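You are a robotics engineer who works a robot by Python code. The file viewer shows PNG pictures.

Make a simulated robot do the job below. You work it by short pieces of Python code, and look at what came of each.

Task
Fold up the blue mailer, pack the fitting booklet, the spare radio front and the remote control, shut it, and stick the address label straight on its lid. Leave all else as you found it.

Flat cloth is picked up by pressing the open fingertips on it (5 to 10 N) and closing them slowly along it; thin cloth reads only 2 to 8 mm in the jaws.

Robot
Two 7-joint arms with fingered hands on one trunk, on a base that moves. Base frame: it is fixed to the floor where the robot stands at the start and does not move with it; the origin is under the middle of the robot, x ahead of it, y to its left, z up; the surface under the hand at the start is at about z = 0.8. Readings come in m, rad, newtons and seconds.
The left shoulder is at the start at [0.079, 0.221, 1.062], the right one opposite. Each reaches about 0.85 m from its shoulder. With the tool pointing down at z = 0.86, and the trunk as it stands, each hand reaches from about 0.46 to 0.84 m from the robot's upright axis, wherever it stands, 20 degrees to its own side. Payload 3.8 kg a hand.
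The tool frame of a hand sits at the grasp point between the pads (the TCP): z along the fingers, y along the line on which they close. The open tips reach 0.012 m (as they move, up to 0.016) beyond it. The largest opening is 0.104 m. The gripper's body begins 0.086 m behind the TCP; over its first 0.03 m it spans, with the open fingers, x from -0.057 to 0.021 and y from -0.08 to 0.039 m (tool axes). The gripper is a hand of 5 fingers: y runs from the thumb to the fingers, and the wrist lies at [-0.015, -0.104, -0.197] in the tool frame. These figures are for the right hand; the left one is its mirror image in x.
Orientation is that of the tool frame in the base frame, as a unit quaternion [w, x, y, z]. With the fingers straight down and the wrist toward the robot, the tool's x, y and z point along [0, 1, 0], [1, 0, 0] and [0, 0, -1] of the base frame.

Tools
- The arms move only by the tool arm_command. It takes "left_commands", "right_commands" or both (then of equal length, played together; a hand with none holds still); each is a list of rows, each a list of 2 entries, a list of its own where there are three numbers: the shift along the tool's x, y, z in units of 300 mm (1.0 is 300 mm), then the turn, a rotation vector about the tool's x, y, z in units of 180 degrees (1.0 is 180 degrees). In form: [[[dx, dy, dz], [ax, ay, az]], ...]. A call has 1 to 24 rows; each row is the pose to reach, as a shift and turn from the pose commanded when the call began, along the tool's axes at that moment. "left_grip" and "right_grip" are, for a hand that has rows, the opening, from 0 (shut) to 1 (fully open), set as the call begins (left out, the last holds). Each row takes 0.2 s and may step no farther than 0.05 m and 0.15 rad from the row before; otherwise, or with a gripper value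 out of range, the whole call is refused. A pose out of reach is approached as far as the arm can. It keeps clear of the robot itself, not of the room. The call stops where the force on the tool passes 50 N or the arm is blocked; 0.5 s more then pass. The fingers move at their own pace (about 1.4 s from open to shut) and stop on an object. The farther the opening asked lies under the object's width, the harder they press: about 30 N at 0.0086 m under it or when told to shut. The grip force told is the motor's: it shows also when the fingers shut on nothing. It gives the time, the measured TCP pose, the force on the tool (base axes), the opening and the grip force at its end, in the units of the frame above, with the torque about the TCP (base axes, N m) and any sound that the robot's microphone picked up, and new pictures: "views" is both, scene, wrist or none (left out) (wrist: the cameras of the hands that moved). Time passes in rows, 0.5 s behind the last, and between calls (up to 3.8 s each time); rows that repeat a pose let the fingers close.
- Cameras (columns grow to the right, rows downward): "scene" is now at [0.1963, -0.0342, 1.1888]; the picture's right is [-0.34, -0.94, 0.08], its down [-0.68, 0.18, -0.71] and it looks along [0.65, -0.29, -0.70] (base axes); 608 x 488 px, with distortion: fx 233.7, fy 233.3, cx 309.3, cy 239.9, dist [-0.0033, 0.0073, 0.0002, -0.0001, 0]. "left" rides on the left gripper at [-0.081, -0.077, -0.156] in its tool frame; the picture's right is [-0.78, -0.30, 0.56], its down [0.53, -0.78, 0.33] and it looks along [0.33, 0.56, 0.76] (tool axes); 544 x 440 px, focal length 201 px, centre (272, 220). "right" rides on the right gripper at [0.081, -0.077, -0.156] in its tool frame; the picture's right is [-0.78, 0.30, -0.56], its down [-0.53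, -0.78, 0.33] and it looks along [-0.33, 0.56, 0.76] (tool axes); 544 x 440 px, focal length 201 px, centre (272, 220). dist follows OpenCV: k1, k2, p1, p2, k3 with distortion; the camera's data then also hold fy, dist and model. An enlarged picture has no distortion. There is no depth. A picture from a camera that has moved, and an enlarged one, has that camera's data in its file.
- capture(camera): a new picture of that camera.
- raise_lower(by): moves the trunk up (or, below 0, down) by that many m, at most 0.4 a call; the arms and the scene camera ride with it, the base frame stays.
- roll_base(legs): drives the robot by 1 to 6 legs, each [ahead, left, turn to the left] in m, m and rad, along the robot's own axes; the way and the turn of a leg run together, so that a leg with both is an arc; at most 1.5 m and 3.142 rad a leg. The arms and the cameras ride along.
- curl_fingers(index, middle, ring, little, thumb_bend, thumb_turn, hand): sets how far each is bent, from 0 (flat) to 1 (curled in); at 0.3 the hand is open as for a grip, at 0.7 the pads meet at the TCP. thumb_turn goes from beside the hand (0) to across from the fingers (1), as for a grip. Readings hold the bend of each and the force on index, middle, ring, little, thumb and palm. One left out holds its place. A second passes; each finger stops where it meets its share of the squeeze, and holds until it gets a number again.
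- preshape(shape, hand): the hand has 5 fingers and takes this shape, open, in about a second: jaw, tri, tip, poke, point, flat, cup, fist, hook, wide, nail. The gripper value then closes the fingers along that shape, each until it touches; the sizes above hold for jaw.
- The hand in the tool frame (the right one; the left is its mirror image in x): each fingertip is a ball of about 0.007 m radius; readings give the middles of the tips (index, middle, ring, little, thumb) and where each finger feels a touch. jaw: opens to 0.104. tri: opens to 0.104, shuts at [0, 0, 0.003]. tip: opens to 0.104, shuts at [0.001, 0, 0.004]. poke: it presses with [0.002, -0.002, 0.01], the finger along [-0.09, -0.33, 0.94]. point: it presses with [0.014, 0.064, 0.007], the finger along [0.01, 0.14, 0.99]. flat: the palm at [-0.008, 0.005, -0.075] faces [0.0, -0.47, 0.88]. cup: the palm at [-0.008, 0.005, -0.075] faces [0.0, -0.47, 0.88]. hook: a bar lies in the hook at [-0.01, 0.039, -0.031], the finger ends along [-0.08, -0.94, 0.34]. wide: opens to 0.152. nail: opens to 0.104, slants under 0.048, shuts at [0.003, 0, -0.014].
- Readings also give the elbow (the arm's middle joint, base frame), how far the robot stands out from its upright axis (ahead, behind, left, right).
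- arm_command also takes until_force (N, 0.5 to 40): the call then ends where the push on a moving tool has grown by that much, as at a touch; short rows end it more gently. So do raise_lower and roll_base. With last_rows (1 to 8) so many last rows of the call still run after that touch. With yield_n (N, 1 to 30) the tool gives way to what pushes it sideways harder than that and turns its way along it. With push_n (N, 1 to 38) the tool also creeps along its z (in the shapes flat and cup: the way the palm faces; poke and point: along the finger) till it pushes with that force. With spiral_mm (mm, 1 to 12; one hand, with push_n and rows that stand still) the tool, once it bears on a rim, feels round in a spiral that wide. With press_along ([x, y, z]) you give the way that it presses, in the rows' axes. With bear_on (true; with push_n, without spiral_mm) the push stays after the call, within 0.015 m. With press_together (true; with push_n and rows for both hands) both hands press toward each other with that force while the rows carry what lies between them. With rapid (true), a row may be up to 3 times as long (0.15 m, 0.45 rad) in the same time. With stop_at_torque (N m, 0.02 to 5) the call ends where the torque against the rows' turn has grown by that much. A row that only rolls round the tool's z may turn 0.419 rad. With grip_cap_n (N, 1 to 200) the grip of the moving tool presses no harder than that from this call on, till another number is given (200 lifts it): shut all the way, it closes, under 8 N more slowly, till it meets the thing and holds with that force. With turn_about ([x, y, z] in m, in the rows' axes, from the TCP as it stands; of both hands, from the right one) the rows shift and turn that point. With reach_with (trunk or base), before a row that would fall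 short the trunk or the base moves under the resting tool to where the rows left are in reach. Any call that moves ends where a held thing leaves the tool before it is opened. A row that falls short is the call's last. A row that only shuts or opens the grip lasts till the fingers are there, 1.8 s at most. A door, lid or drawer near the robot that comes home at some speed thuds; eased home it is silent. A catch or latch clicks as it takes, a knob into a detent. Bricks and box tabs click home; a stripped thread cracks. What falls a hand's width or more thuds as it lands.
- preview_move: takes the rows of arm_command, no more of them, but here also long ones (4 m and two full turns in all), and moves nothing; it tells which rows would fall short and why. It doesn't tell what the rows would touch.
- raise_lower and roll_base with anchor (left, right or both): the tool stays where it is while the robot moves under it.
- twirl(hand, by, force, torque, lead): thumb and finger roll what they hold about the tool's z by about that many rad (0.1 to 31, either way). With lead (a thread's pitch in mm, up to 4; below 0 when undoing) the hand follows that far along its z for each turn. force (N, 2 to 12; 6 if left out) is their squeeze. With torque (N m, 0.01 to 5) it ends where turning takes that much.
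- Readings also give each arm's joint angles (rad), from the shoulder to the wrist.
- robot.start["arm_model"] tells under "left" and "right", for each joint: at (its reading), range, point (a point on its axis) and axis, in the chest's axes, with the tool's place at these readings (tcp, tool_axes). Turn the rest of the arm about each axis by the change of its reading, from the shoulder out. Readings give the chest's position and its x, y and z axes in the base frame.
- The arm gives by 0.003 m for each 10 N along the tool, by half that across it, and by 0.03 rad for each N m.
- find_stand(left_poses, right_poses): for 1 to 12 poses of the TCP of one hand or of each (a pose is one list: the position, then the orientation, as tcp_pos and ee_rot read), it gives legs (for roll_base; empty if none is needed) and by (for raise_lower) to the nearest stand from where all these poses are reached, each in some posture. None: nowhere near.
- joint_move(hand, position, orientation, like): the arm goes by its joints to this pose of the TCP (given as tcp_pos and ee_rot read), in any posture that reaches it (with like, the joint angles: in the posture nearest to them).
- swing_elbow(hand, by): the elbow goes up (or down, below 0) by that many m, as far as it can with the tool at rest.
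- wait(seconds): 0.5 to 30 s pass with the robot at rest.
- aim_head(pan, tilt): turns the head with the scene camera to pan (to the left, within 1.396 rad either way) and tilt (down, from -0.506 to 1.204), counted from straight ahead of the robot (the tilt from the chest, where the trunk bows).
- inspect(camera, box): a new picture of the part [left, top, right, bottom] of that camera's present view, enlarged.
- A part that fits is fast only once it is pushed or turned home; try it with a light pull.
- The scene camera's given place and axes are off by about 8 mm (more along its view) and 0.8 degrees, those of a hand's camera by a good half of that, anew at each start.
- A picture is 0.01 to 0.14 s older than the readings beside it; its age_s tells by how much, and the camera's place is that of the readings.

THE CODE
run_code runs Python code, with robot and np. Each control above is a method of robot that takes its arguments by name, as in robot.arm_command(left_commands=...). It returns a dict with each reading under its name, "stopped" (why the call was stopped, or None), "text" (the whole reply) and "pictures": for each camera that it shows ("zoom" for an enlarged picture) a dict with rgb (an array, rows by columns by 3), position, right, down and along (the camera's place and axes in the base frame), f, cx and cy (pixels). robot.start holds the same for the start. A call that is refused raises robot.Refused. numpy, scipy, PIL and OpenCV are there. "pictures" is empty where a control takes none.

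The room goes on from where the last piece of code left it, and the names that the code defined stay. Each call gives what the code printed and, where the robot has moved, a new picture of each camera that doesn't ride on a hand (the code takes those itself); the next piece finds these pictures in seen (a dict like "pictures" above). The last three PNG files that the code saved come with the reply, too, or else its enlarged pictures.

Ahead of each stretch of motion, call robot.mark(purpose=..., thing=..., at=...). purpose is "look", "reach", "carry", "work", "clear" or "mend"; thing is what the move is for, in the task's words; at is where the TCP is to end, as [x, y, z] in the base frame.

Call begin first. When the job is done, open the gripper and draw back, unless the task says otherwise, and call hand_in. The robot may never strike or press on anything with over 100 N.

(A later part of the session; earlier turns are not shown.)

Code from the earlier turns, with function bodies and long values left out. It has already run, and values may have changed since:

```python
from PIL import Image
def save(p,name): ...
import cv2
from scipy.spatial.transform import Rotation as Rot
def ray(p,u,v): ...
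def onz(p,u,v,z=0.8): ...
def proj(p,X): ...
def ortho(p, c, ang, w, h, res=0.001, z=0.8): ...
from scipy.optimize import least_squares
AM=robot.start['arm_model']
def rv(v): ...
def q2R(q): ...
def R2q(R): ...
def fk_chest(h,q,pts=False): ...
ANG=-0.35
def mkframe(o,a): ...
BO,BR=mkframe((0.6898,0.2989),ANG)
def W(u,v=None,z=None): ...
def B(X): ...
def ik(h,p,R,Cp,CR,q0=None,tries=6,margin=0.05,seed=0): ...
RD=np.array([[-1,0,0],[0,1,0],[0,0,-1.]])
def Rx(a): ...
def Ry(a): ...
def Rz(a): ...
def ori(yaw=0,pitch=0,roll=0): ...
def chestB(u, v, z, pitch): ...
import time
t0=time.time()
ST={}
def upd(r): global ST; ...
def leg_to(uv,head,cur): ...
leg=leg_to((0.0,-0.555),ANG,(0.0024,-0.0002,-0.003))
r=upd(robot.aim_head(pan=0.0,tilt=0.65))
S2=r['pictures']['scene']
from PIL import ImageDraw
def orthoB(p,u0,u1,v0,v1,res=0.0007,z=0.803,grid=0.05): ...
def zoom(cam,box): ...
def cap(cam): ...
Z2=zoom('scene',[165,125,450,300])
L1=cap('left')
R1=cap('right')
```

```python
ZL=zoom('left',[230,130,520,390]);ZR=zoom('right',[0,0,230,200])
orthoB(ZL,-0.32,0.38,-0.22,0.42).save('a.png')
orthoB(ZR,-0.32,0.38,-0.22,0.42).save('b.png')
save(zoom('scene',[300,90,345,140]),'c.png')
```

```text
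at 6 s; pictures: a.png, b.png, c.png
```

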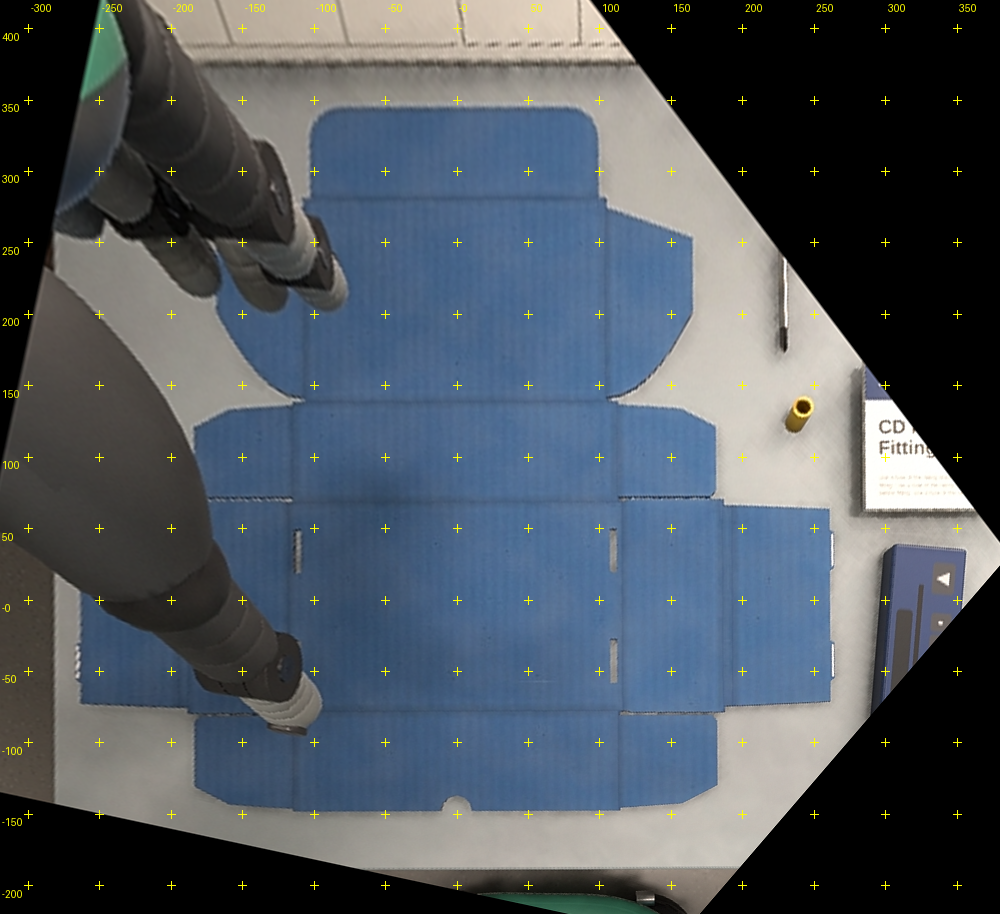

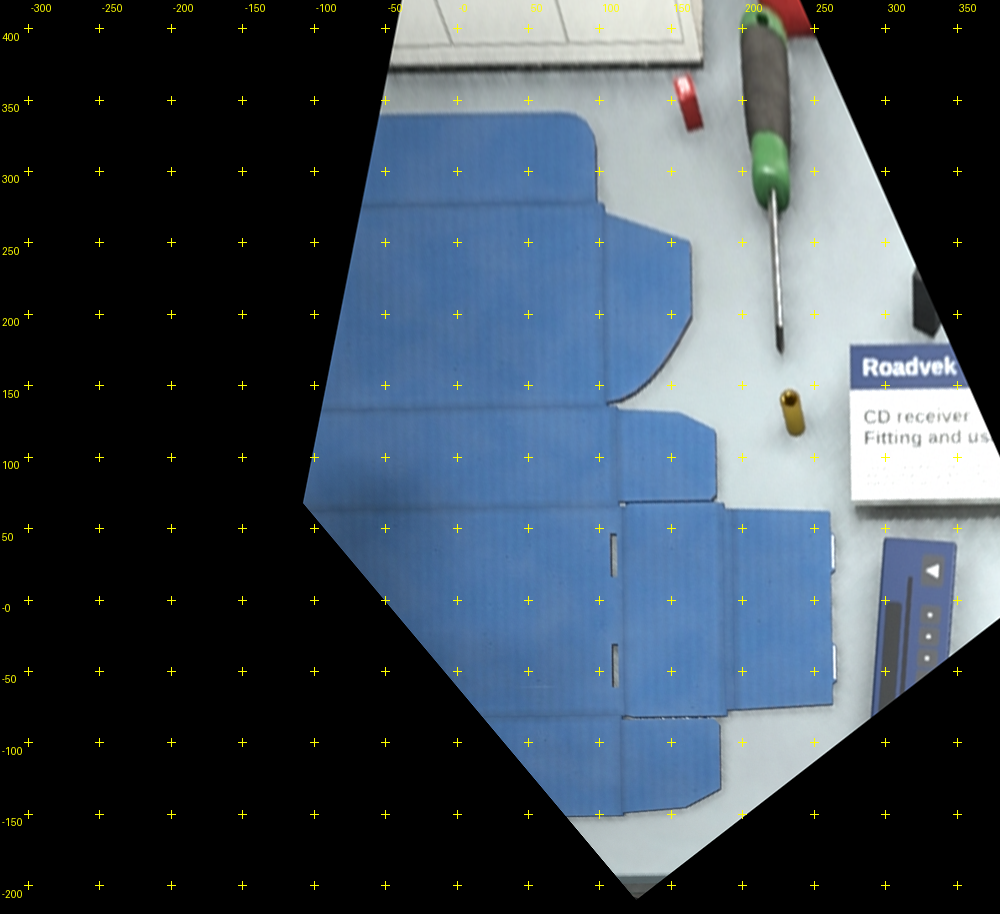

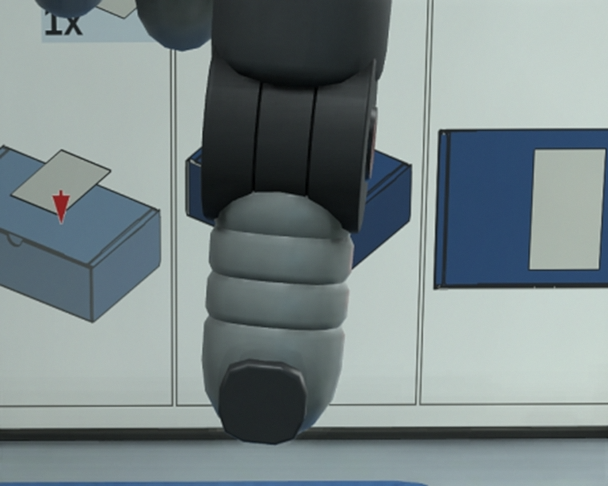

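```python
from scipy.spatial.transform import Slerp
from scipy.interpolate import PchipInterpolator
CMD={}
def meas(h,s=None):
    s=s or ST
    return B(s[h+'_tcp_pos']),BR.T@q2R(s[h+'_ee_rot'])
def sync(h=None):
    for k in ([h] if h else ['left','right']): CMD[k]=meas(k)
def tips(h,s=None):
    s=s or ST;p,R=meas(h,s);return p+np.array(s[h+'_fingertips'])@R.T
def ang(Ra,Rb): return np.linalg.norm(Rot.from_matrix(Ra.T@Rb).as_rotvec())
def plan(h,wps,step=0.04,astep=0.13,n=None,ease=True,smooth=True):
    P=[CMD[h][0]]+[np.array(w[0],float) for w in wps];Rs=[CMD[h][1]]
    for w in wps: Rs.append(Rs[-1] if w[1] is None else w[1])
    L=[max(np.linalg.norm(P[i+1]-P[i])/step,ang(Rs[i],Rs[i+1])/astep,1e-3) for i in range(len(wps))]
    s=np.r_[0,np.cumsum(L)]
    fp=PchipInterpolator(s,np.array(P)) if (smooth and len(P)>2) else (lambda x:np.stack([np.interp(x,s,np.array(P)[:,k]) for k in range(3)],-1))
    sl=Slerp(s,Rot.from_matrix(np.array(Rs)))
    fixed=n is not None
    n=n or max(1,int(np.ceil(s[-1]+(1 if ease and s[-1]>2 else 0))))
    while True:
        w=np.ones(n)
        if ease and n>=4: w[0]=w[-1]=0.5
        x=np.clip(np.cumsum(w)/w.sum()*s[-1],0,s[-1])
        out=list(zip(fp(x),sl(x).as_matrix()))
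        pr=[CMD[h]]+out
        if fixed or all(np.linalg.norm(pr[i+1][0]-pr[i][0])<0.049 and ang(pr[i][1],pr[i+1][1])<0.147 for i in range(n)):return out
        n+=1
def rows(h,poses):
    p0,R0=CMD[h]
    return [[[float(x) for x in R0.T@(p-p0)/0.3],[float(x) for x in Rot.from_matrix(R0.T@R).as_rotvec()/np.pi]] for p,R in poses]
def rep(r,hs=('left','right')):
    print('t',r['t'],'stopped:',r['stopped'])
    for h in hs:
        p,R=meas(h,r)
        print(' ',h,'tcp',p,'err',np.round((p-CMD[h][0])*1000,1),round(ang(R,CMD[h][1]),3),'F',np.round(BR.T@np.array(r[h+'_ft_force']),1),'gap',r[h+'_finger_gap'],'gf',r[h+'_gripper_force'],'ff',r[h+'_finger forces'])
    known=('t:','left_','right_','trunk travel','robot x','stands out','chest ','head pan')
    for l in r['text'].split('\n'):
        if not l.startswith(known) or 'touch' in l: print('  >',l)
def run(L=None,R=None,lg=None,rg=None,hold=0,quiet=False,**kw):
    d={h:list(x) for h,x in (('left',L),('right',R)) if x is not None}
    n=max(len(x) for x in d.values())+hold
    for h in d: d[h]=d[h]+[d[h][-1]]*(n-len(d[h]))
    for i in range(0,n,24):
        a=dict(kw)
        for h in d: a[h+'_commands']=rows(h,d[h][i:i+24])
        if lg is not None and i==0:a['left_grip']=float(lg)
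        if rg is not None and i==0:a['right_grip']=float(rg)
        r=upd(robot.arm_command(**a))
        for h in d: CMD[h]=d[h][i:i+24][-1]
        if r['stopped']:break
    if not quiet or r['stopped']: rep(r)
    if r['stopped'] or 'push_n' in kw or 'yield_n' in kw:
        for h in d: sync(h)
    return r
def plan2(wl,wr,**k):
    n=max(len(plan('left',wl,**k)),len(plan('right',wr,**k)))
    return plan('left',wl,n=n,**k),plan('right',wr,n=n,**k)
def prev(L=None,R=None):
    a={}
    for h,x in (('left',L),('right',R)):
        if x is not None:
            idx=np.unique(np.linspace(0,len(x)-1,min(24,len(x))).round().astype(int))
            a[h+'_commands']=rows(h,[x[i] for i in idx])
    print(robot.preview_move(**a)['text'])
def mark(purpose,thing,at): robot.mark(purpose=purpose,thing=thing,at=[float(x) for x in W(at)])
sync()
Lp,Rp=plan2([((-0.04,-0.01,0.835),ori(-70,0,0))],[((0.2,-0.16,0.95),ori(0,8,0)),((0.065,-0.14,0.84),ori(0,12,0))])
print(len(Lp));prev(Lp,Rp)
```

```text
12
right hand would fall short: row 4, 5, 6, 7, 8, 9, 10, 11, 12 (row 4: joint 4 at its end (1 is at the shoulder); short by 0.036 m and 0.017 rad; another posture of the arm reaches the last pose; with reach_with the robot looks for a place from which the rows are in reach)
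left fingertips at the last pose, as now bent (base frame): [[0.687, 0.282, 0.832], [0.704, 0.281, 0.831], [0.721, 0.28, 0.835], [0.736, 0.283, 0.854], [0.693, 0.399, 0.833]]
right fingertips at the last pose, as now bent (base frame): [[0.593, 0.271, 0.849], [0.588, 0.255, 0.848], [0.581, 0.239, 0.852], [0.571, 0.227, 0.87], [0.483, 0.305, 0.826]]
at 6 s; pictures: scene
```

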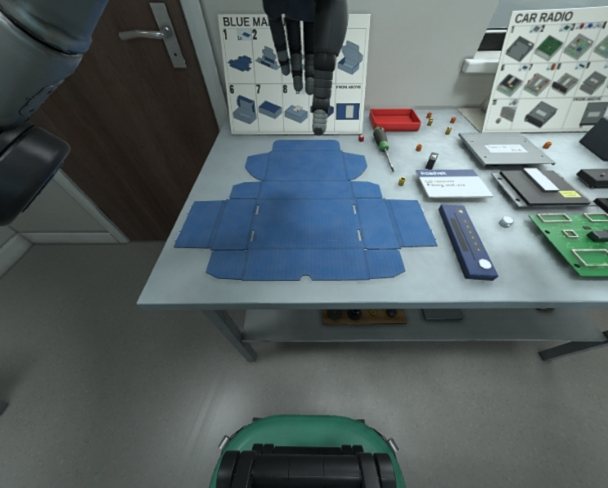

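```python
def chest_now():
    return B(ST['chest position']),BR.T@np.array(ST['chest axes']).T
cp,cr=chest_now()
def ikall(h,p,R,cp,cr,n=10):
    out=[]
    for s in range(n):
        rg=np.array(AM[h]['range']);q0=rg[:,0]+np.random.default_rng(s).random(7)*(rg[:,1]-rg[:,0])
        e,q=ik(h,np.array(p),R,cp,cr,q0=q0,tries=1)
        if e<0.005:
            el=cp+cr@fk_chest(h,q,True)[2][3]
            out.append((q,el))
    return out
for dz in (0,0.12):
  print('dz',dz)
  for q,el in ikall('right',(0.065,-0.125,0.81),ori(0,12,0),cp+[0,0,dz],cr,12): print(np.round(q,2),np.round(el,2))
def posew(p,R): return [float(x) for x in W(p)]+R2q(BR@R)
print(robot.find_stand(right_poses=[posew((0.065,-0.14,0.81),ori(0,12,0)),posew((0.2,-0.16,0.95),ori(0,8,0)),posew((0.18,0.11,0.81),ori(70,12,0))],left_poses=[posew((-0.04,-0.01,0.81),ori(-70,0,0))])['text'])
for h in ('left','right'):
    d=[np.linalg.norm(np.subtract(*fk_chest(h,[1,1,0,e,0,0,0],True)[2][[5,1]])) for e in (0.035,0.5,1,1.5,2,2.51)];print(d)
```

```text
dz 0
[ 2.18  0.57 -2.18  2.44  0.62 -1.41  2.09] [ 0.37 -0.23  1.14]
[ 1.34  0.76 -1.48  2.44  0.3  -1.69  1.54] [ 0.41 -0.27  0.96]
[ 1.4   0.76 -1.53  2.44 -2.81  1.68 -1.56] [ 0.41 -0.27  0.97]
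[ 0.64  0.52 -0.91  2.44 -0.07 -1.76  0.99] [ 0.35 -0.36  0.83]
[ 1.4   0.76 -1.53  2.44 -2.81  1.68 -1.56] [ 0.41 -0.27  0.97]
[ 0.85  0.64 -1.07  2.44  0.06 -1.76  1.18] [ 0.38 -0.33  0.87]
[ 2.06  0.63 -2.08  2.44  0.58 -1.47  2.  ] [ 0.38 -0.23  1.11]
[ 1.4   0.76 -1.53  2.44 -2.81  1.68 -1.56] [ 0.41 -0.27  0.97]
dz 0.12
[ 0.32  0.52 -0.89  2.23  2.81  1.38 -2.13] [ 0.35 -0.44  0.92]
[ 1.09  0.74 -1.61  2.23 -0.04 -1.49  1.59] [ 0.4  -0.3   1.03]
[ 1.95  0.38 -2.4   2.23 -2.81  1.38 -0.83] [ 0.32 -0.2   1.2 ]
[ 0.25  0.46 -0.82  2.23 -0.36 -1.35  0.94] [ 0.34 -0.46  0.91]
[ 1.95  0.38 -2.4   2.23 -2.81  1.38 -0.83] [ 0.32 -0.2   1.2 ]
[ 0.24  0.46 -0.82  2.23 -0.36 -1.35  0.93] [ 0.34 -0.46  0.91]
[ 0.85  0.73 -1.38  2.23 -0.12 -1.48  1.43] [ 0.4  -0.34  0.99]
[ 1.95  0.38 -2.4   2.23 -2.81  1.38 -0.83] [ 0.32 -0.2   1.2 ]
legs: [[0.0, -0.075, 0.0]]
by: -0.1
[np.float64(0.6208956701292887), np.float64(0.6153831440989488), np.float64(0.5726844823838597), np.float64(0.49454799370856506), np.float64(0.3859323128932684), np.float64(0.2511116739271016)]
[np.float64(0.6208962534195006), np.float64(0.6153888869547285), np.float64(0.5726956580571647), np.float64(0.49456420967894976), np.float64(0.38595303123072733), np.float64(0.25113671093832834)]
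at 6 s; pictures: scene
```

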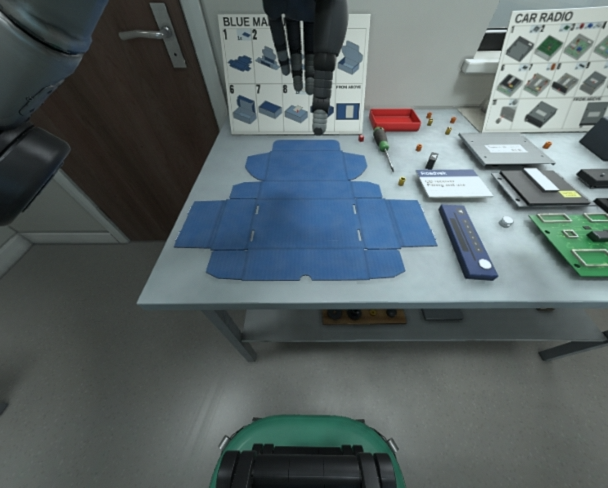

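```python
mark('reach','blue mailer',(0.065,-0.14,0.84))
r=upd(robot.raise_lower(by=0.12,anchor='both'));sync();rep(r)
print(r['chest position'],r['chest axes'],r['trunk travel left (down, up)'],r['right_joint angles'],r['left_joint angles'])
cp,cr=chest_now();print(cp)
Lp,Rp=plan2([((-0.04,-0.01,0.835),ori(-70,0,0))],[((0.27,-0.12,0.91),ori(0,5,0)),((0.065,-0.14,0.84),ori(0,12,0))])
print(len(Lp));prev(Lp,Rp)
```

```text
t 8.3 stopped: None
  left tcp [ 0.0216 -0.0459  1.0553] err [0. 0. 0.] 0.0 F [-0.   0.3 -0.6] gap 0.1036 gf 0.0 ff [0.1, 0.0, 0.0, 0.2, 0.0, 0.1]
  right tcp [ 0.4074 -0.195   1.0317] err [0. 0. 0.] 0.0 F [ 0.3  0.3 -0.4] gap 0.1037 gf 0.1 ff [0.1, 0.0, 0.0, 0.0, 0.0, 0.0]
[0.1631, 0.4852, 1.1986] [[0.9326, -0.349, -0.092], [0.3505, 0.9366, 0.0001], [0.0862, -0.0324, 0.9958]] [-0.27, 0.186] [0.869, 2.178, -0.873, 2.351, 1.609, -0.675, 0.442] [1.449, 0.37, -1.182, 1.801, 0.799, -1.73, 1.206]
[ 0.0056 -0.5586  1.1986]
12
every row is in reach
left fingertips at the last pose, as now bent (base frame): [[0.688, 0.281, 0.834], [0.705, 0.28, 0.833], [0.722, 0.279, 0.837], [0.737, 0.282, 0.856], [0.694, 0.398, 0.835]]
right fingertips at the last pose, as now bent (base frame): [[0.593, 0.272, 0.85], [0.588, 0.256, 0.849], [0.582, 0.24, 0.853], [0.571, 0.228, 0.871], [0.484, 0.306, 0.826]]
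at 8 s; pictures: scene
```

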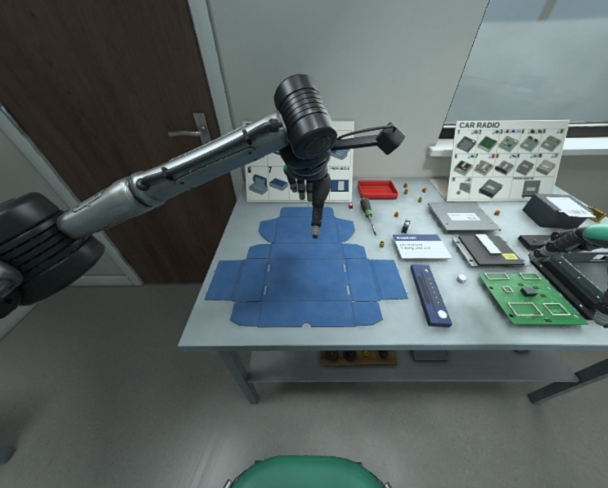

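```python
SB=seen['scene'];ZB=zoom('scene',[195,195,420,340])
r=upd(robot.preshape(shape='nail',hand='right'));print(r['right_fingertips'],r['right_bend'],r['right_finger_gap'])
r=run(Lp,Rp,lg=0.5,rg=0.44,views='wrist')
for h in ('left','right'): print(h,r[h+'_fingertips'],r[h+'_bend'],r[h+'_joint angles'],B(r[h+'_elbow']));print(tips(h))
Image.fromarray(np.hstack([r['pictures']['left']['rgb'],r['pictures']['right']['rgb']])).save('a.png')
def around(cam,X,half,p=None):
    p=p or cap(cam);u,v=proj(p,W(X))[0];H,Wd=p['rgb'].shape[:2]
    hw=half;hh=half*H/Wd
    u=np.clip(u,hw,Wd-hw);v=np.clip(v,hh,H-hh)
    return zoom(cam,[u-hw,v-hh,u+hw,v+hh])
save(around('right',CMD['right'][0],50),'b.png')
save(around('left',CMD['right'][0],50),'c.png')
```

```text
[[0.0005, 0.0579, 0.0017], [-0.0089, -0.0033, -0.0453], [-0.0262, -0.0075, -0.05], [-0.0371, -0.0088, -0.0556], [-0.0002, -0.0592, 0.0018]] [0.31, 0.92, 0.92, 0.93, 0.3, 0.97] 0.0978
t 12.1 stopped: None
  left tcp [-0.0391 -0.01    0.836 ] err [ 0.9 -0.   1. ] 0.005 F [-0.5 -0.5 -0.3] gap 0.052 gf 0.1 ff [0.0, 0.0, 0.1, 0.1, 0.0, 0.0]
  right tcp [ 0.0626 -0.1407  0.84  ] err [-2.4 -0.7  0. ] 0.007 F [-0.5  0.1  0.2] gap 0.0456 gf 0.1 ff [0.1, 0.0, 0.0, 0.1, 0.1, 0.0]
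  > left joints allow a turn about the tool's z of: [1.047, -3.142]
  > right joints allow a turn about the tool's z of: [1.222, -4.538]
left [[-0.006, 0.0333, 0.0037], [0.011, 0.0332, 0.0039], [0.0276, 0.0338, -0.0005], [0.0425, 0.035, -0.0124], [0.0, -0.0348, 0.0028]] [0.5, 0.5, 0.5, 0.5, 0.5, 1.0] [1.117, 0.569, -1.229, 1.379, 1.468, -0.948, -0.592] [-0.3485 -0.2891  1.0698]
[[-0.0058 -0.0043  0.8324]
 [-0.0117  0.0116  0.8321]
 [-0.0168  0.0274  0.8365]
 [-0.0208  0.0419  0.8483]
 [-0.0718 -0.0219  0.8331]]
right [[0.0022, 0.0292, -0.0142], [-0.0089, -0.0042, -0.047], [-0.0251, -0.0066, -0.0547], [-0.0379, -0.0076, -0.0622], [0.001, -0.0306, -0.0153]] [0.61, 0.93, 0.95, 0.96, 0.39, 1.0] [0.581, 0.656, -1.171, 2.203, -0.113, -1.468, 1.264] [ 0.3866 -0.3928  0.9802]
[[ 0.0605 -0.1151  0.8601]
 [ 0.0714 -0.1548  0.8851]
 [ 0.0875 -0.1588  0.8921]
 [ 0.1003 -0.1614  0.8993]
 [ 0.0614 -0.1738  0.8485]]
at 12 s; pictures: scene, a.png, b.png, c.png
```

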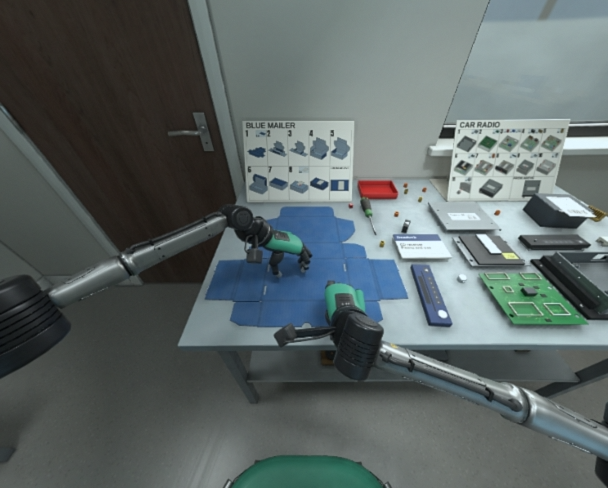

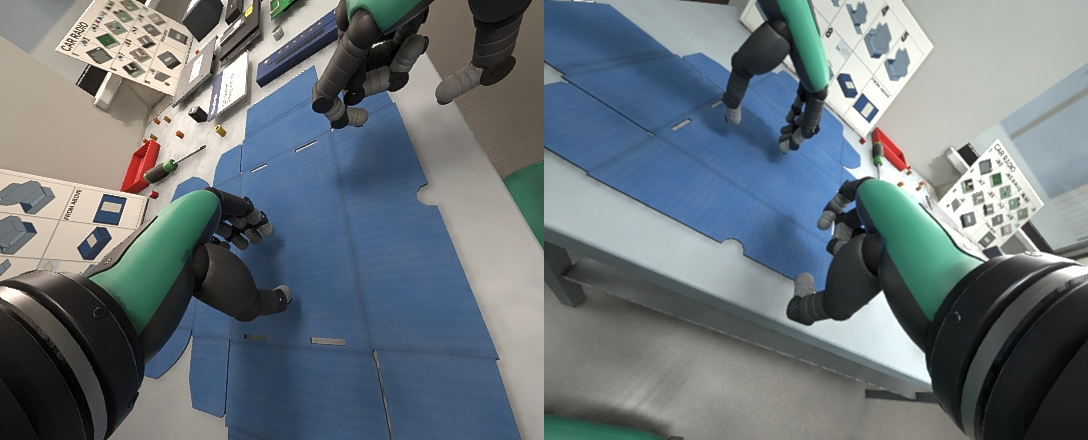

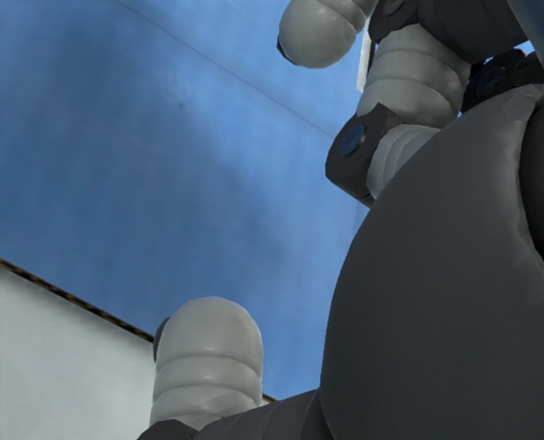

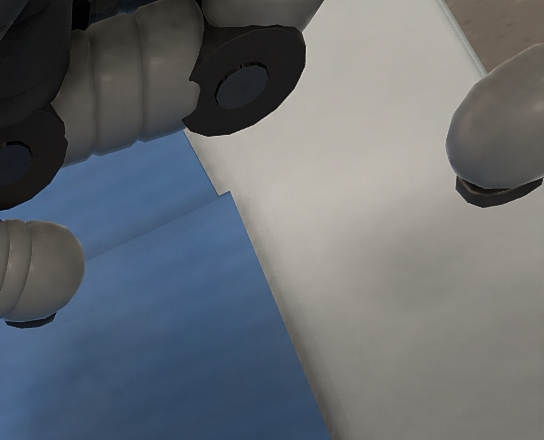

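```python
T=tips('right')
ZT=around('left',T[4]+[0,-0.008,0.005],45);save(ZT,'a.png')
ZI=around('left',T[0],40);save(ZI,'b.png')
print(proj(ZT,W(T[4])),ZT['f'],np.linalg.norm(ZT['position']-W(T[4])),B(ZT['position']))
for d in np.eye(3)*0.01: print(proj(ZT,W(T[4]+d))-proj(ZT,W(T[4])))
print(proj(ZI,W(T[0])))
ZS=around('scene',T[4],40);save(ZS,'c.png')
```

```text
[[173.469  305.3818]] 1212.1 0.2159625475756946 [-0.085  -0.1112  0.9943]
[[-33.3247 -52.2106]]
[[-108.9261   49.3091]]
[[ 14.7783 -80.2736]]
[[275.0995 224.0855]]
at 12 s; pictures: a.png, b.png, c.png
```

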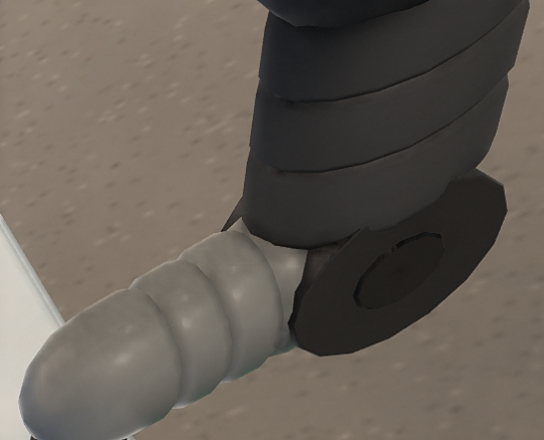

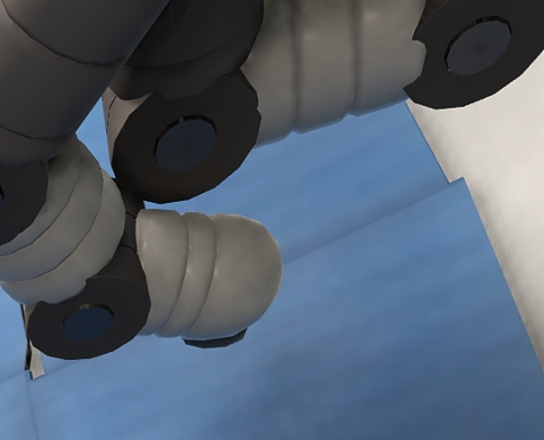

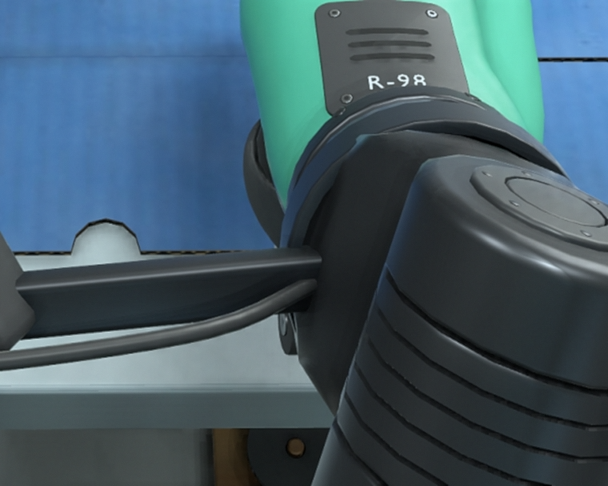

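```python
CAL=[]  # pictures kept for calibration
LA=r['pictures']['left'];RA=r['pictures']['right'];STA=ST
mark('work','blue mailer: hold its base down',(-0.04,-0.01,0.813))
r=run(L=plan('left',[((-0.04,-0.01,0.805),None)],step=0.008),until_force=3)
print(tips('left'))
r=run(L=[CMD['left']]*3,push_n=8,bear_on=True)
print(tips('left'),r['left_fingertips'])
```

```text
t 14.0 stopped: stopped in row 5 (left hand): the force on the tool changed by as much as was asked; the commanded pose now lies on the row's line, as far along as the tool got
  left tcp [-0.0385 -0.0111  0.8147] err [ 1.5 -1.1  9.7] 0.006 F [-0.2  1.1  0.1] gap 0.052 gf 0.1 ff [0.9, 0.2, 0.0, 0.0, 0.0, 0.0]
  right tcp [ 0.063  -0.1408  0.8401] err [-2.  -0.8  0.1] 0.007 F [-0.2 -0.3  0.4] gap 0.0456 gf 0.1 ff [0.0, 0.0, 0.0, 0.1, 0.0, 0.0]
  > left_touch: [[-0.01, 0.0348, 0.0117], -, -, -, -]
  > left joints allow a turn about the tool's z of: [1.047, -2.967]
  > stopped in row 5 (left hand): the force on the tool changed by as much as was asked; the commanded pose now lies on the row's line, as far along as the tool got
[[-0.0052 -0.0053  0.8112]
 [-0.0111  0.0106  0.8109]
 [-0.0163  0.0264  0.8152]
 [-0.0203  0.0409  0.8271]
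 [-0.0712 -0.023   0.8118]]
t 14.9 stopped: None
  left tcp [-0.0381 -0.0107  0.8145] err [ 0.4  0.4 -0.2] 0.002 F [-0.2 -1.4  7.2] gap 0.0519 gf 0.1 ff [0.6, 0.2, 0.0, 0.0, 7.3, 0.0]
  right tcp [ 0.0633 -0.1408  0.841 ] err [-1.7 -0.8  1. ] 0.008 F [-0.3 -0.3 -0.4] gap 0.0456 gf 0.1 ff [0.0, 0.0, 0.0, 0.1, 0.0, 0.0]
  > left_touch: [[-0.0095, 0.0351, 0.0115], -, -, -, [-0.0042, -0.0378, 0.0118]]
  > left joints allow a turn about the tool's z of: [0.873, -2.967]
[[-0.0048 -0.0049  0.8109]
 [-0.0107  0.011   0.8107]
 [-0.0158  0.0268  0.8151]
 [-0.0199  0.0412  0.827 ]
 [-0.0708 -0.0227  0.8116]] [[-0.006, 0.0333, 0.0037], [0.011, 0.0332, 0.0039], [0.0276, 0.0338, -0.0005], [0.0425, 0.035, -0.0124], [0.0, -0.0348, 0.0028]]
at 15 s; pictures: scene
```

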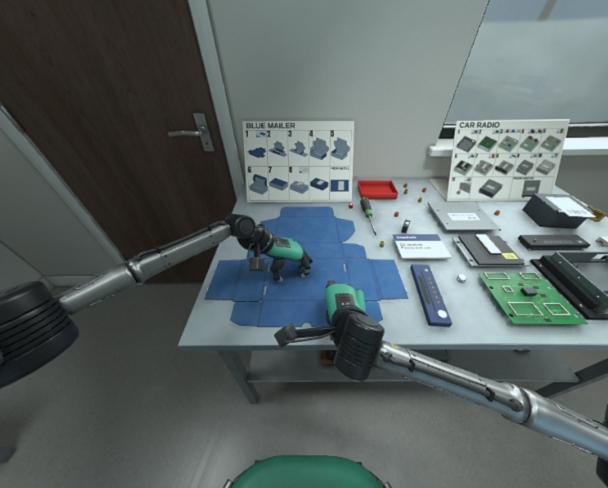

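```python
LB=cap('left');RB=cap('right');SC=zoom('scene',[195,195,420,340])
ZLB=zoom('left',[200,60,520,400]);ZRB=zoom('right',[0,0,300,280])
def oarr(p,res=0.0005,z=0.8028):
    a=np.array(orthoB(p,-0.32,0.38,-0.22,0.42,res=res,z=z,grid=0)).astype(np.float32)
    b=(a[...,2]-a[...,0])/(a.sum(-1)+60)
    return np.clip(b/np.percentile(b[b>0.1],50),0,1).astype(np.float32)
fe=np.array([(301,549),(300,661),(622,549),(623,661),(461,803),(843,508),(843,705),(81,507),(81,704),(727,788),(196,788),(705,232),(221,232),(612,195),(314,195),(640,396),(285,396),(732,497),(732,714),(192,497),(192,714),(727,423),(197,423),(600,103),(326,103),(705,305),(221,305)])
FE=np.stack([-0.32+fe[:,0]*0.0007,0.42-fe[:,1]*0.0007],1)
ref=oarr(Z2);OBS=[]
pics=[('scene',Z2),('scene',ZB),('scene',SC),('left',ZL),('left',LA),('left',ZLB),('right',ZR),('right',RA),('right',ZRB)]
for cam,p in pics:
    o=oarr(p);good=[]
    for i,(u,v) in enumerate(FE):
        x,y=int(round((u+0.32)/0.0005)),int(round((0.42-v)/0.0005));hs=40 if i<4 else 28;S=30
        t=ref[y-hs:y+hs+1,x-hs:x+hs+1];s=o[y-hs-S:y+hs+S+1,x-hs-S:x+hs+S+1]
        if s.shape!=(2*(hs+S)+1,)*2: continue
        m=cv2.matchTemplate(s,t,cv2.TM_CCOEFF_NORMED);_,mx,_,loc=cv2.minMaxLoc(m)
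        if mx>(0.75 if i<4 else 0.93) and 0<loc[0]<2*S and 0<loc[1]<2*S:
            X=W(-0.32+(x+loc[0]-S)*0.0005,0.42-(y+loc[1]-S)*0.0005,0.8028)
            px=proj(p,X)[0]
            if 5<px[0]<p['rgb'].shape[1]-5 and 5<px[1]<p['rgb'].shape[0]-5:
                OBS.append((cam,p,i,X));good.append((i,(loc[0]-S)/2,-(loc[1]-S)/2))
    print(cam,good)
def corr(p,c):
    A=np.array([p['right'],p['down'],p['along']],float).T
    u,_,vt=np.linalg.svd(A);A=u@vt
    q=dict(p);A2=A@rv(c[:3]);q['position']=np.array(p['position'])+A@c[3:]
    q['right'],q['down'],q['along']=A2.T;return q
cams=['scene','left','right']
def resid(x):
    C={k:x[6*j:6*j+6] for j,k in enumerate(cams)};F=x[18:].reshape(-1,2);out=[];cache={}
    for cam,p,i,X in OBS:
        if id(p) not in cache:
            A=np.array([p['right'],p['down'],p['along']],float).T
            cache[id(p)]=(A@rv(C[cam][:3])@np.linalg.inv(A),np.array(p['position'])+A@C[cam][3:])
        M,o=cache[id(p)];d=M@(X-p['position']);Y=o+d*(0.8028-o[2])/d[2]
        out+=list((B(Y)[:2]-F[i])/0.001)
    for k,s in zip(cams,(1,0.6,0.6)): out+=list(C[k][:3]/(0.01*s))+list(C[k][3:]/(0.006*s))
    out+=list(((F-FE)/0.05).ravel())
    return np.array(out)
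s=least_squares(resid,np.r_[np.zeros(18),FE.ravel()],loss='soft_l1',x_scale=0.005)
CC={k:s.x[6*j:6*j+6] for j,k in enumerate(cams)};FF=s.x[18:].reshape(-1,2)
print(CC);print(np.sqrt(np.mean(s.fun[:2*len(OBS)]**2)));print(np.round(FF*1000,1).tolist())
print(proj(corr(ZT,CC['left']),W(T[4])),proj(corr(ZI,CC['left']),W(T[0])))
orthoB(corr(Z2,CC['scene']),-0.32,0.38,-0.22,0.42).save('a.png')
orthoB(corr(ZLB,CC['left']),-0.32,0.38,-0.22,0.42).save('b.png')
```

```text
scene [(0, 0.0, 0.0), (1, 0.0, 0.0), (2, 0.0, 0.0), (3, 0.0, 0.0), (4, 0.0, 0.0), (5, 0.0, 0.0), (6, 0.0, 0.0), (7, 0.0, 0.0), (8, 0.0, 0.0), (9, 0.0, 0.0), (10, 0.0, 0.0), (11, 0.0, 0.0), (12, 0.0, 0.0), (13, 0.0, 0.0), (14, 0.0, 0.0), (15, 0.0, 0.0), (16, 0.0, 0.0), (17, 0.0, 0.0), (18, 0.0, 0.0), (19, 0.0, 0.0), (20, 0.0, 0.0), (21, 0.0, 0.0), (22, 0.0, 0.0), (23, 0.0, 0.0), (24, 0.0, 0.0), (25, 0.0, 0.0), (26, 0.0, 0.0)]
scene [(0, 0.0, -1.5), (1, 0.0, -1.5), (2, 0.0, -2.0), (3, 0.0, -2.0), (4, 0.0, -1.5), (5, -1.0, -2.5), (6, -1.0, -2.0), (7, 0.5, -1.5), (8, 0.5, -1.5), (9, -0.5, -2.0), (10, 0.5, -1.5), (11, -0.5, -2.5), (12, 0.0, -2.0), (13, 0.0, -2.5), (14, 0.0, -2.0), (15, -0.5, -2.5), (16, 0.5, -1.5), (17, -0.5, -2.5), (18, -0.5, -2.0), (19, 0.0, -1.5), (20, 0.5, -1.5), (21, -0.5, -2.5), (22, 0.0, -2.0), (23, 0.0, -3.0), (24, 0.0, -2.0), (25, -0.5, -3.0), (26, 0.5, -2.5)]
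scene [(1, 0.5, -1.5), (2, 0.0, -2.0), (4, 0.0, -1.5), (5, -1.0, -2.5), (6, -1.0, -2.0), (7, 0.5, -1.5), (8, 0.5, -1.5), (9, -0.5, -2.0), (10, 0.5, -1.5), (11, 0.0, -2.5), (12, 0.0, -1.5), (13, 0.0, -2.5), (14, 0.0, -1.5), (15, 0.0, -2.0), (17, -0.5, -2.5), (18, -0.5, -2.0), (20, 0.5, -1.5), (21, -0.5, -2.5), (23, 0.0, -2.5), (24, 0.5, -1.5), (25, 0.0, -2.0)]
left [(0, -2.5, -1.5), (2, -6.5, 0.0), (3, -6.0, 1.0), (4, -3.5, 2.5), (5, -10.5, -1.0), (6, -9.5, 2.5), (8, 1.0, 0.0), (9, -7.5, 2.5), (10, 0.0, 0.5), (11, -9.5, -5.0), (13, -8.0, -5.0), (15, -9.0, -2.5), (16, 0.0, -3.5), (17, -8.5, -1.0), (20, 0.0, 0.5), (21, -9.0, -2.5), (22, -1.5, -4.0), (23, -8.5, -6.5), (24, -4.0, -7.0), (25, -9.0, -3.0), (26, -2.5, -3.5)]
left [(1, 1.0, 3.0), (2, -6.0, 3.0), (3, -5.5, 4.5), (4, -1.0, 6.5), (5, -10.5, 2.5), (6, -9.5, 7.5), (11, -9.0, -2.0), (16, -0.5, -0.5), (17, -8.5, 2.0), (18, 7.5, 1.0), (21, -8.5, 1.0), (22, 0.5, -1.0), (25, -9.0, -0.5), (26, -0.5, -1.5)]
left [(1, 0.5, 2.0), (2, -8.5, 0.0), (3, -8.0, 3.5), (4, -2.0, 6.5), (11, -12.0, -5.5), (15, -10.5, -2.0), (16, -1.5, -2.5), (17, -12.0, 0.0), (21, -11.5, -2.0), (23, -8.0, -7.0), (25, -11.5, -3.5)]
right [(2, -6.5, -3.5), (3, -5.0, -2.5), (5, -10.0, -2.5), (6, -8.0, 0.0), (9, -5.5, -0.5), (11, -11.0, -7.0), (13, -9.0, -8.0), (15, -8.5, -5.5), (17, -8.0, -3.5), (18, -6.0, -0.5), (21, -9.0, -5.0), (23, -10.5, -10.0), (25, -10.0, -6.5)]
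right [(1, -4.0, -5.5), (4, -5.0, -1.0), (15, -13.5, -7.0), (19, -4.0, -10.5), (20, -1.5, -5.5), (22, -5.0, -11.5)]
right [(1, -4.0, -5.0), (4, -5.5, -1.0), (7, -2.5, -9.0), (15, -13.0, -6.5), (19, -4.5, -8.5), (20, -2.0, -5.0), (22, -5.0, -9.5), (26, -7.5, -10.0)]
{'scene': array([ 0.0011, -0.0086, -0.0072,  0.0048,  0.0001,  0.0046]), 'left': array([-0.0012, -0.0011, -0.0036,  0.0022, -0.0039, -0.0052]), 'right': array([0.0007, 0.0019, 0.0035, 0.0062, 0.0023, 0.0012])}
1.110209746761932
[[-109.1, 34.4], [-108.6, -43.5], [114.3, 36.4], [115.7, -41.2], [4.1, -140.9], [266.9, 66.4], [268.4, -70.2], [-262.7, 62.3], [-260.7, -75.0], [188.8, -129.0], [-180.0, -132.5], [169.2, 257.3], [-167.6, 254.7], [104.8, 282.7], [-102.7, 281.3], [124.7, 143.0], [-121.1, 141.3], [190.1, 73.1], [192.2, -77.9], [-185.4, 69.7], [-183.1, -81.3], [186.0, 124.5], [-182.4, 121.5], [95.6, 346.6], [-95.0, 345.4], [169.8, 206.8], [-166.9, 204.9]]
[[120.777  369.3292]] [[241.6736 279.2324]]
at 15 s; pictures: a.png, b.png
```

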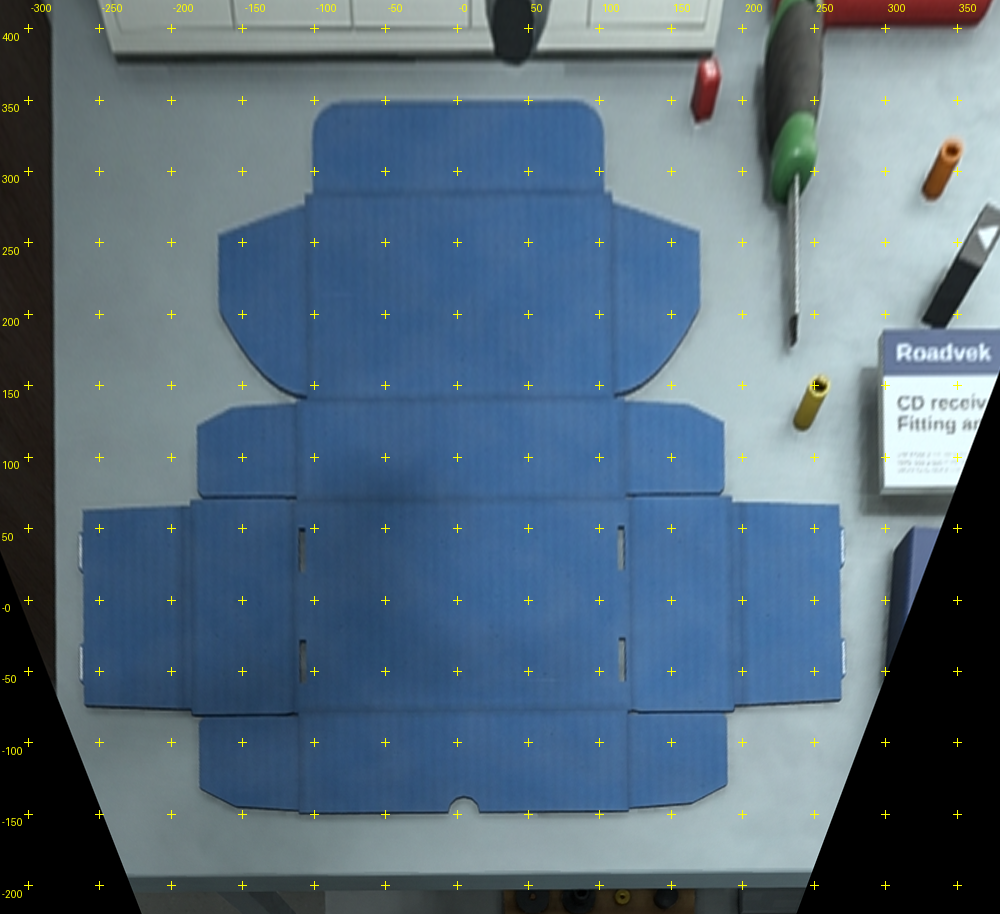

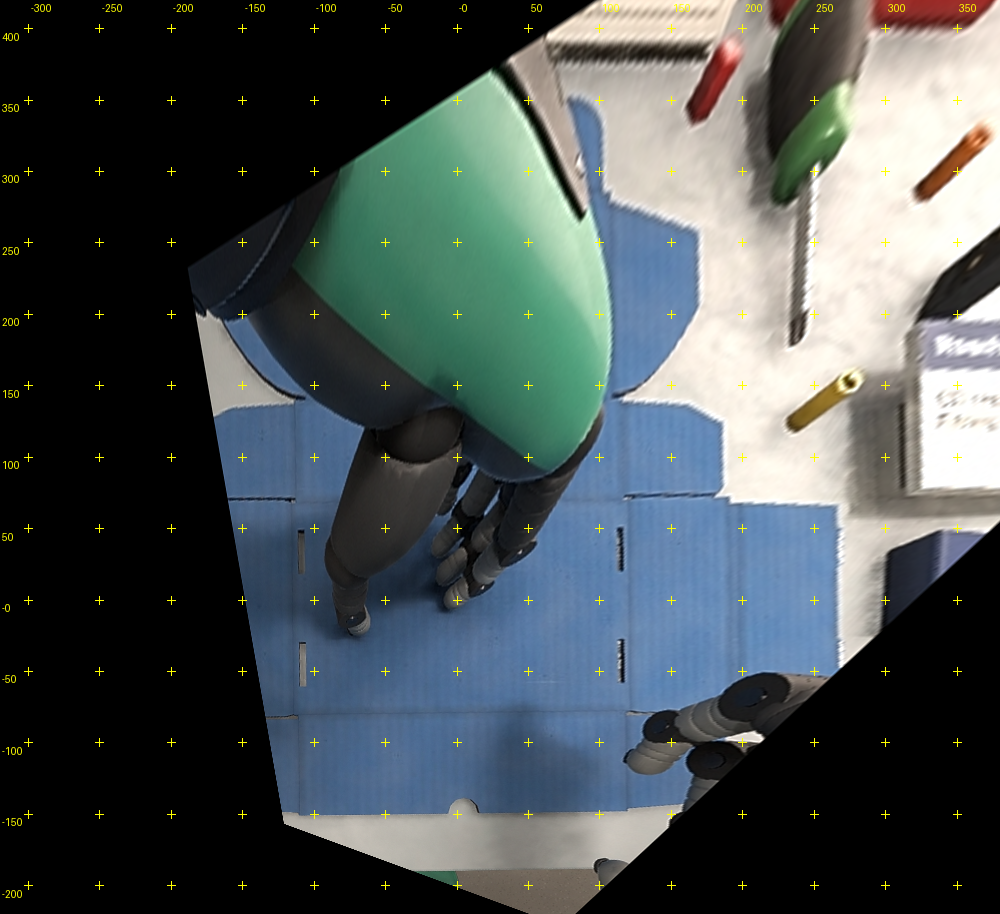

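```python
o=W(0.0031,-0.0035,0);cw={h:(W(CMD[h][0]),BR@CMD[h][1]) for h in CMD}
ANG=-0.3404;BO,BR=mkframe(o[:2],ANG)
for h in cw: CMD[h]=(B(cw[h][0]),BR.T@cw[h][1])
def zoom(cam,box):
    return corr(robot.inspect(camera=cam,box=[int(b) for b in box])['pictures']['zoom'],CC[cam])
def cap(cam): return corr(robot.capture(camera=cam)['pictures'][cam],CC[cam])
def tri(obs):
    A=np.zeros((3,3));b=np.zeros(3)
    for p,u,v in obs:
        d=ray(p,u,v);M=np.eye(3)-np.outer(d,d);A+=M;b+=M@p['position']
    X=np.linalg.solve(A,b)
    return B(X),[round(float(np.linalg.norm(np.cross(X-p['position'],ray(p,u,v))))*1000,1) for p,u,v in obs]
def draw(p,pts=(),lines=(),scale=1.5,r=0):
    im=Image.fromarray(p['rgb']);im=im.resize((int(im.width*scale),int(im.height*scale)),Image.BICUBIC);d=ImageDraw.Draw(im)
    for X in pts:
        x,y=(proj(p,W(X))[0]+0.5)*scale-0.5;d.ellipse([x-3,y-3,x+3,y+3],outline=(255,0,0))
    for ln in lines:
        ln=np.array(ln,float);q=np.concatenate([np.linspace(ln[i],ln[i+1],8) for i in range(len(ln)-1)])
        px=(proj(p,BO+q@BR.T)+0.5)*scale-0.5;d.line([tuple(x) for x in px],fill=(255,255,0))
    return im
T=tips('right');print(T)
A1=around('left',T[4]+[0,-0.008,0.0],70);A2=around('right',T[4]+[0,-0.008,0.005],40)
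draw(A1,T).save('a.png');draw(A2,T).save('b.png')
orthoB(corr(Z2,CC['scene']),0.05,0.29,-0.16,0.17,res=0.0003,grid=0.02).save('c.png')
```

```text
[[ 0.057  -0.1124  0.8611]
 [ 0.0675 -0.1522  0.886 ]
 [ 0.0836 -0.1564  0.8931]
 [ 0.0963 -0.1591  0.9003]
 [ 0.0574 -0.171   0.8494]]
at 15 s; pictures: a.png, b.png, c.png
```

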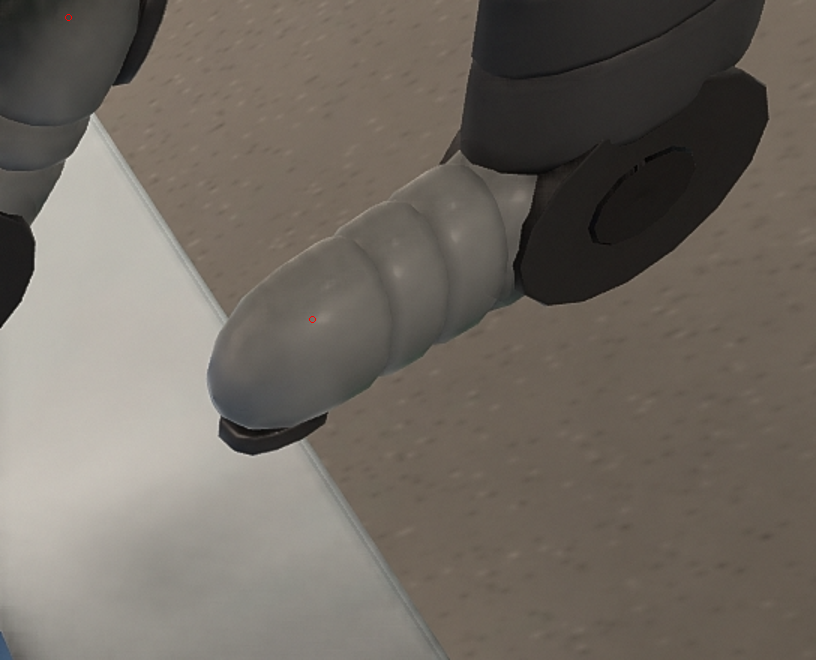

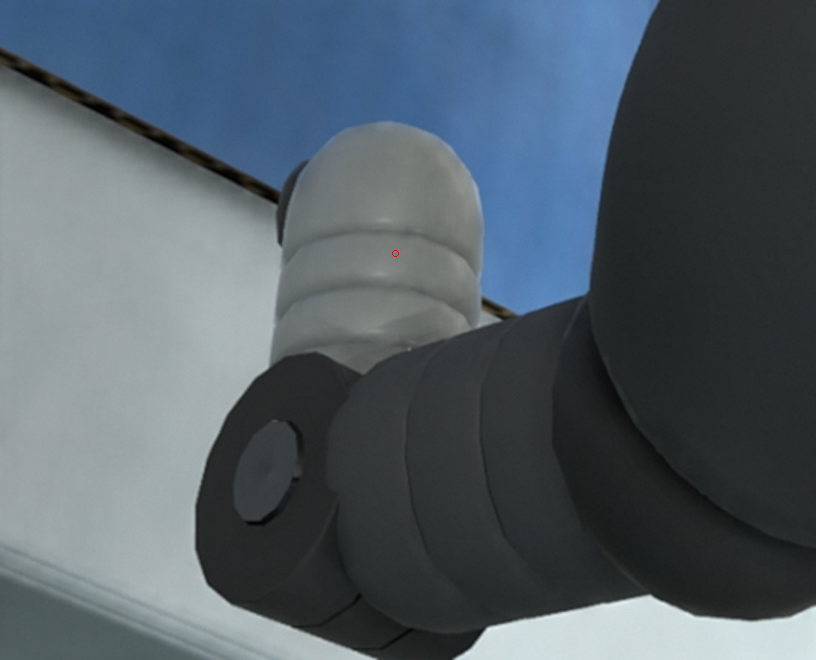

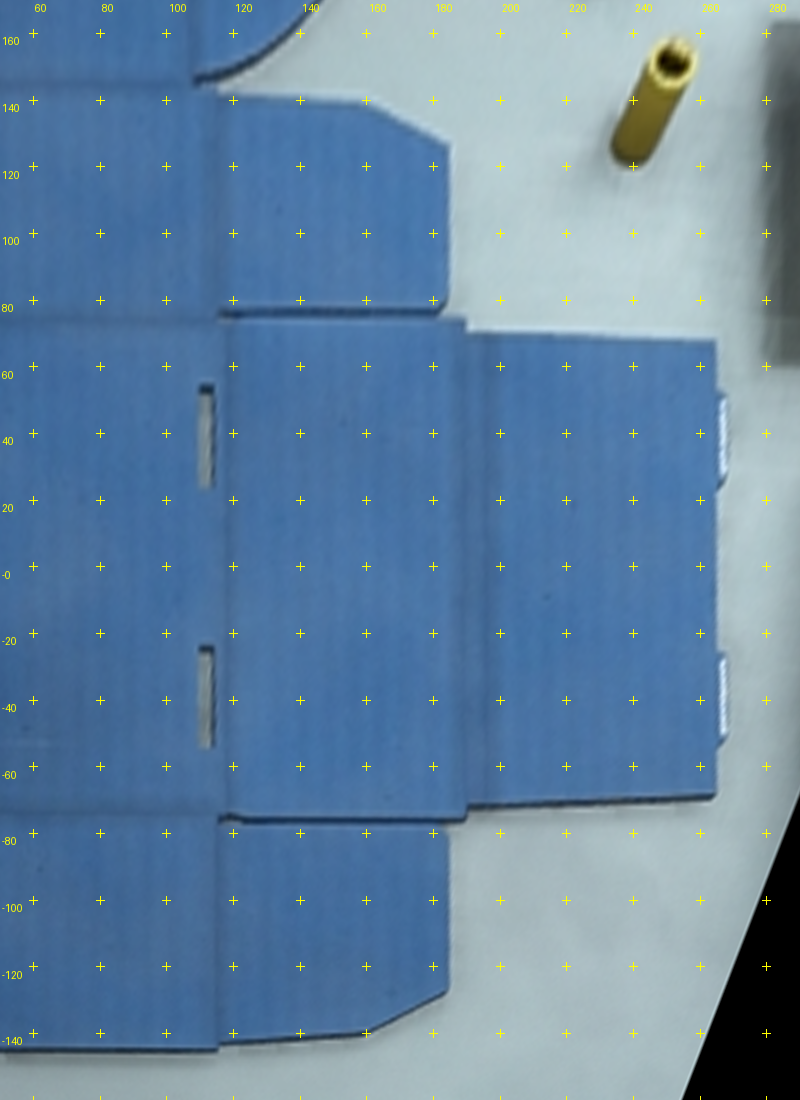

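```python
p0,R0=meas('right')
for nm,a,b in [('knuckle',(642,196),(266,470)),('ball',(285,355),(385,220)),('nail',(262,445),(285,200))]:
    X,e=tri([(A1,a[0]/1.5,a[1]/1.5),(A2,b[0]/1.5,b[1]/1.5)]);print(nm,X,e,R0.T@(X-p0))
print(A2['f']*1.5/np.linalg.norm(A2['position']-W(T[4]))/1000,'px/mm')
```

```text
knuckle [ 0.049  -0.1917  0.8524] [0.2, 0.2] [ 0.0091 -0.0503 -0.0227]
ball [ 0.0563 -0.1684  0.848 ] [0.4, 0.4] [ 0.0021 -0.0283 -0.0134]
nail [ 0.0518 -0.1662  0.841 ] [0.5, 0.5] [ 0.0067 -0.0277 -0.006 ]
12.286006829399751 px/mm
at 15 s; pictures: none, as the robot has not moved
```

```python
def at(X,R,pt): return (np.array(X,float)-R@np.array(pt),R)
mark('reach','blue mailer: front wall',(0.06,-0.125,0.795))
r=upd(robot.curl_fingers(index=0.92,hand='right'));print(r['right_fingertips'],r['right_bend'],r['left_ft_force'])
TH=np.array(r['right_fingertips'][4])
R0=ori(0,2,0)
r=run(R=plan('right',[at((0.06,-0.158,0.818),R0,TH)],step=0.015),quiet=True)
r=run(R=plan('right',[at((0.06,-0.158,0.803),R0,TH)],step=0.005),until_force=2)
print(tips('right')[4])
save(around('right',tips('right')[4],45),'a.png');save(around('left',tips('right')[4],45),'b.png')
```

```text
[[0.0061, -0.003, -0.0302], [-0.0089, -0.0042, -0.047], [-0.0251, -0.0066, -0.0547], [-0.0379, -0.0076, -0.0622], [0.001, -0.0306, -0.0153]] [0.84, 0.93, 0.95, 0.96, 0.39, 1.0] [-0.4, -0.9, 8.3]
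t 19.0 stopped: stopped in row 4 (right hand): the force on the tool changed by as much as was asked; the commanded pose now lies on the row's line, as far along as the tool got
  left tcp [-0.0413 -0.0063  0.8155] err [0.  0.5 1. ] 0.003 F [-0.9 -0.7  6.8] gap 0.0519 gf 0.0 ff [1.2, 4.7, 0.0, 0.0, 1.1, 0.0]
  right tcp [ 0.059  -0.1277  0.7954] err [-2.  -0.8  6.6] 0.006 F [-0.1 -0.5  0.5] gap 0.0173 gf 0.2 ff [0.0, 0.0, 0.0, 0.1, 0.5, 0.0]
  > left_touch: [[-0.0101, 0.0352, 0.0128], [0.009, 0.0317, 0.0121], -, -, [-0.0024, -0.0369, 0.0118]]
  > right_touch: [-, -, -, -, [-0.0016, -0.026, -0.0067]]
  > right joints allow a turn about the tool's z of: [1.222, -4.189]
  > stopped in row 4 (right hand): the force on the tool changed by as much as was asked; the commanded pose now lies on the row's line, as far along as the tool got
[ 0.0578 -0.1588  0.8095]
at 19 s; pictures: scene, a.png, b.png
```

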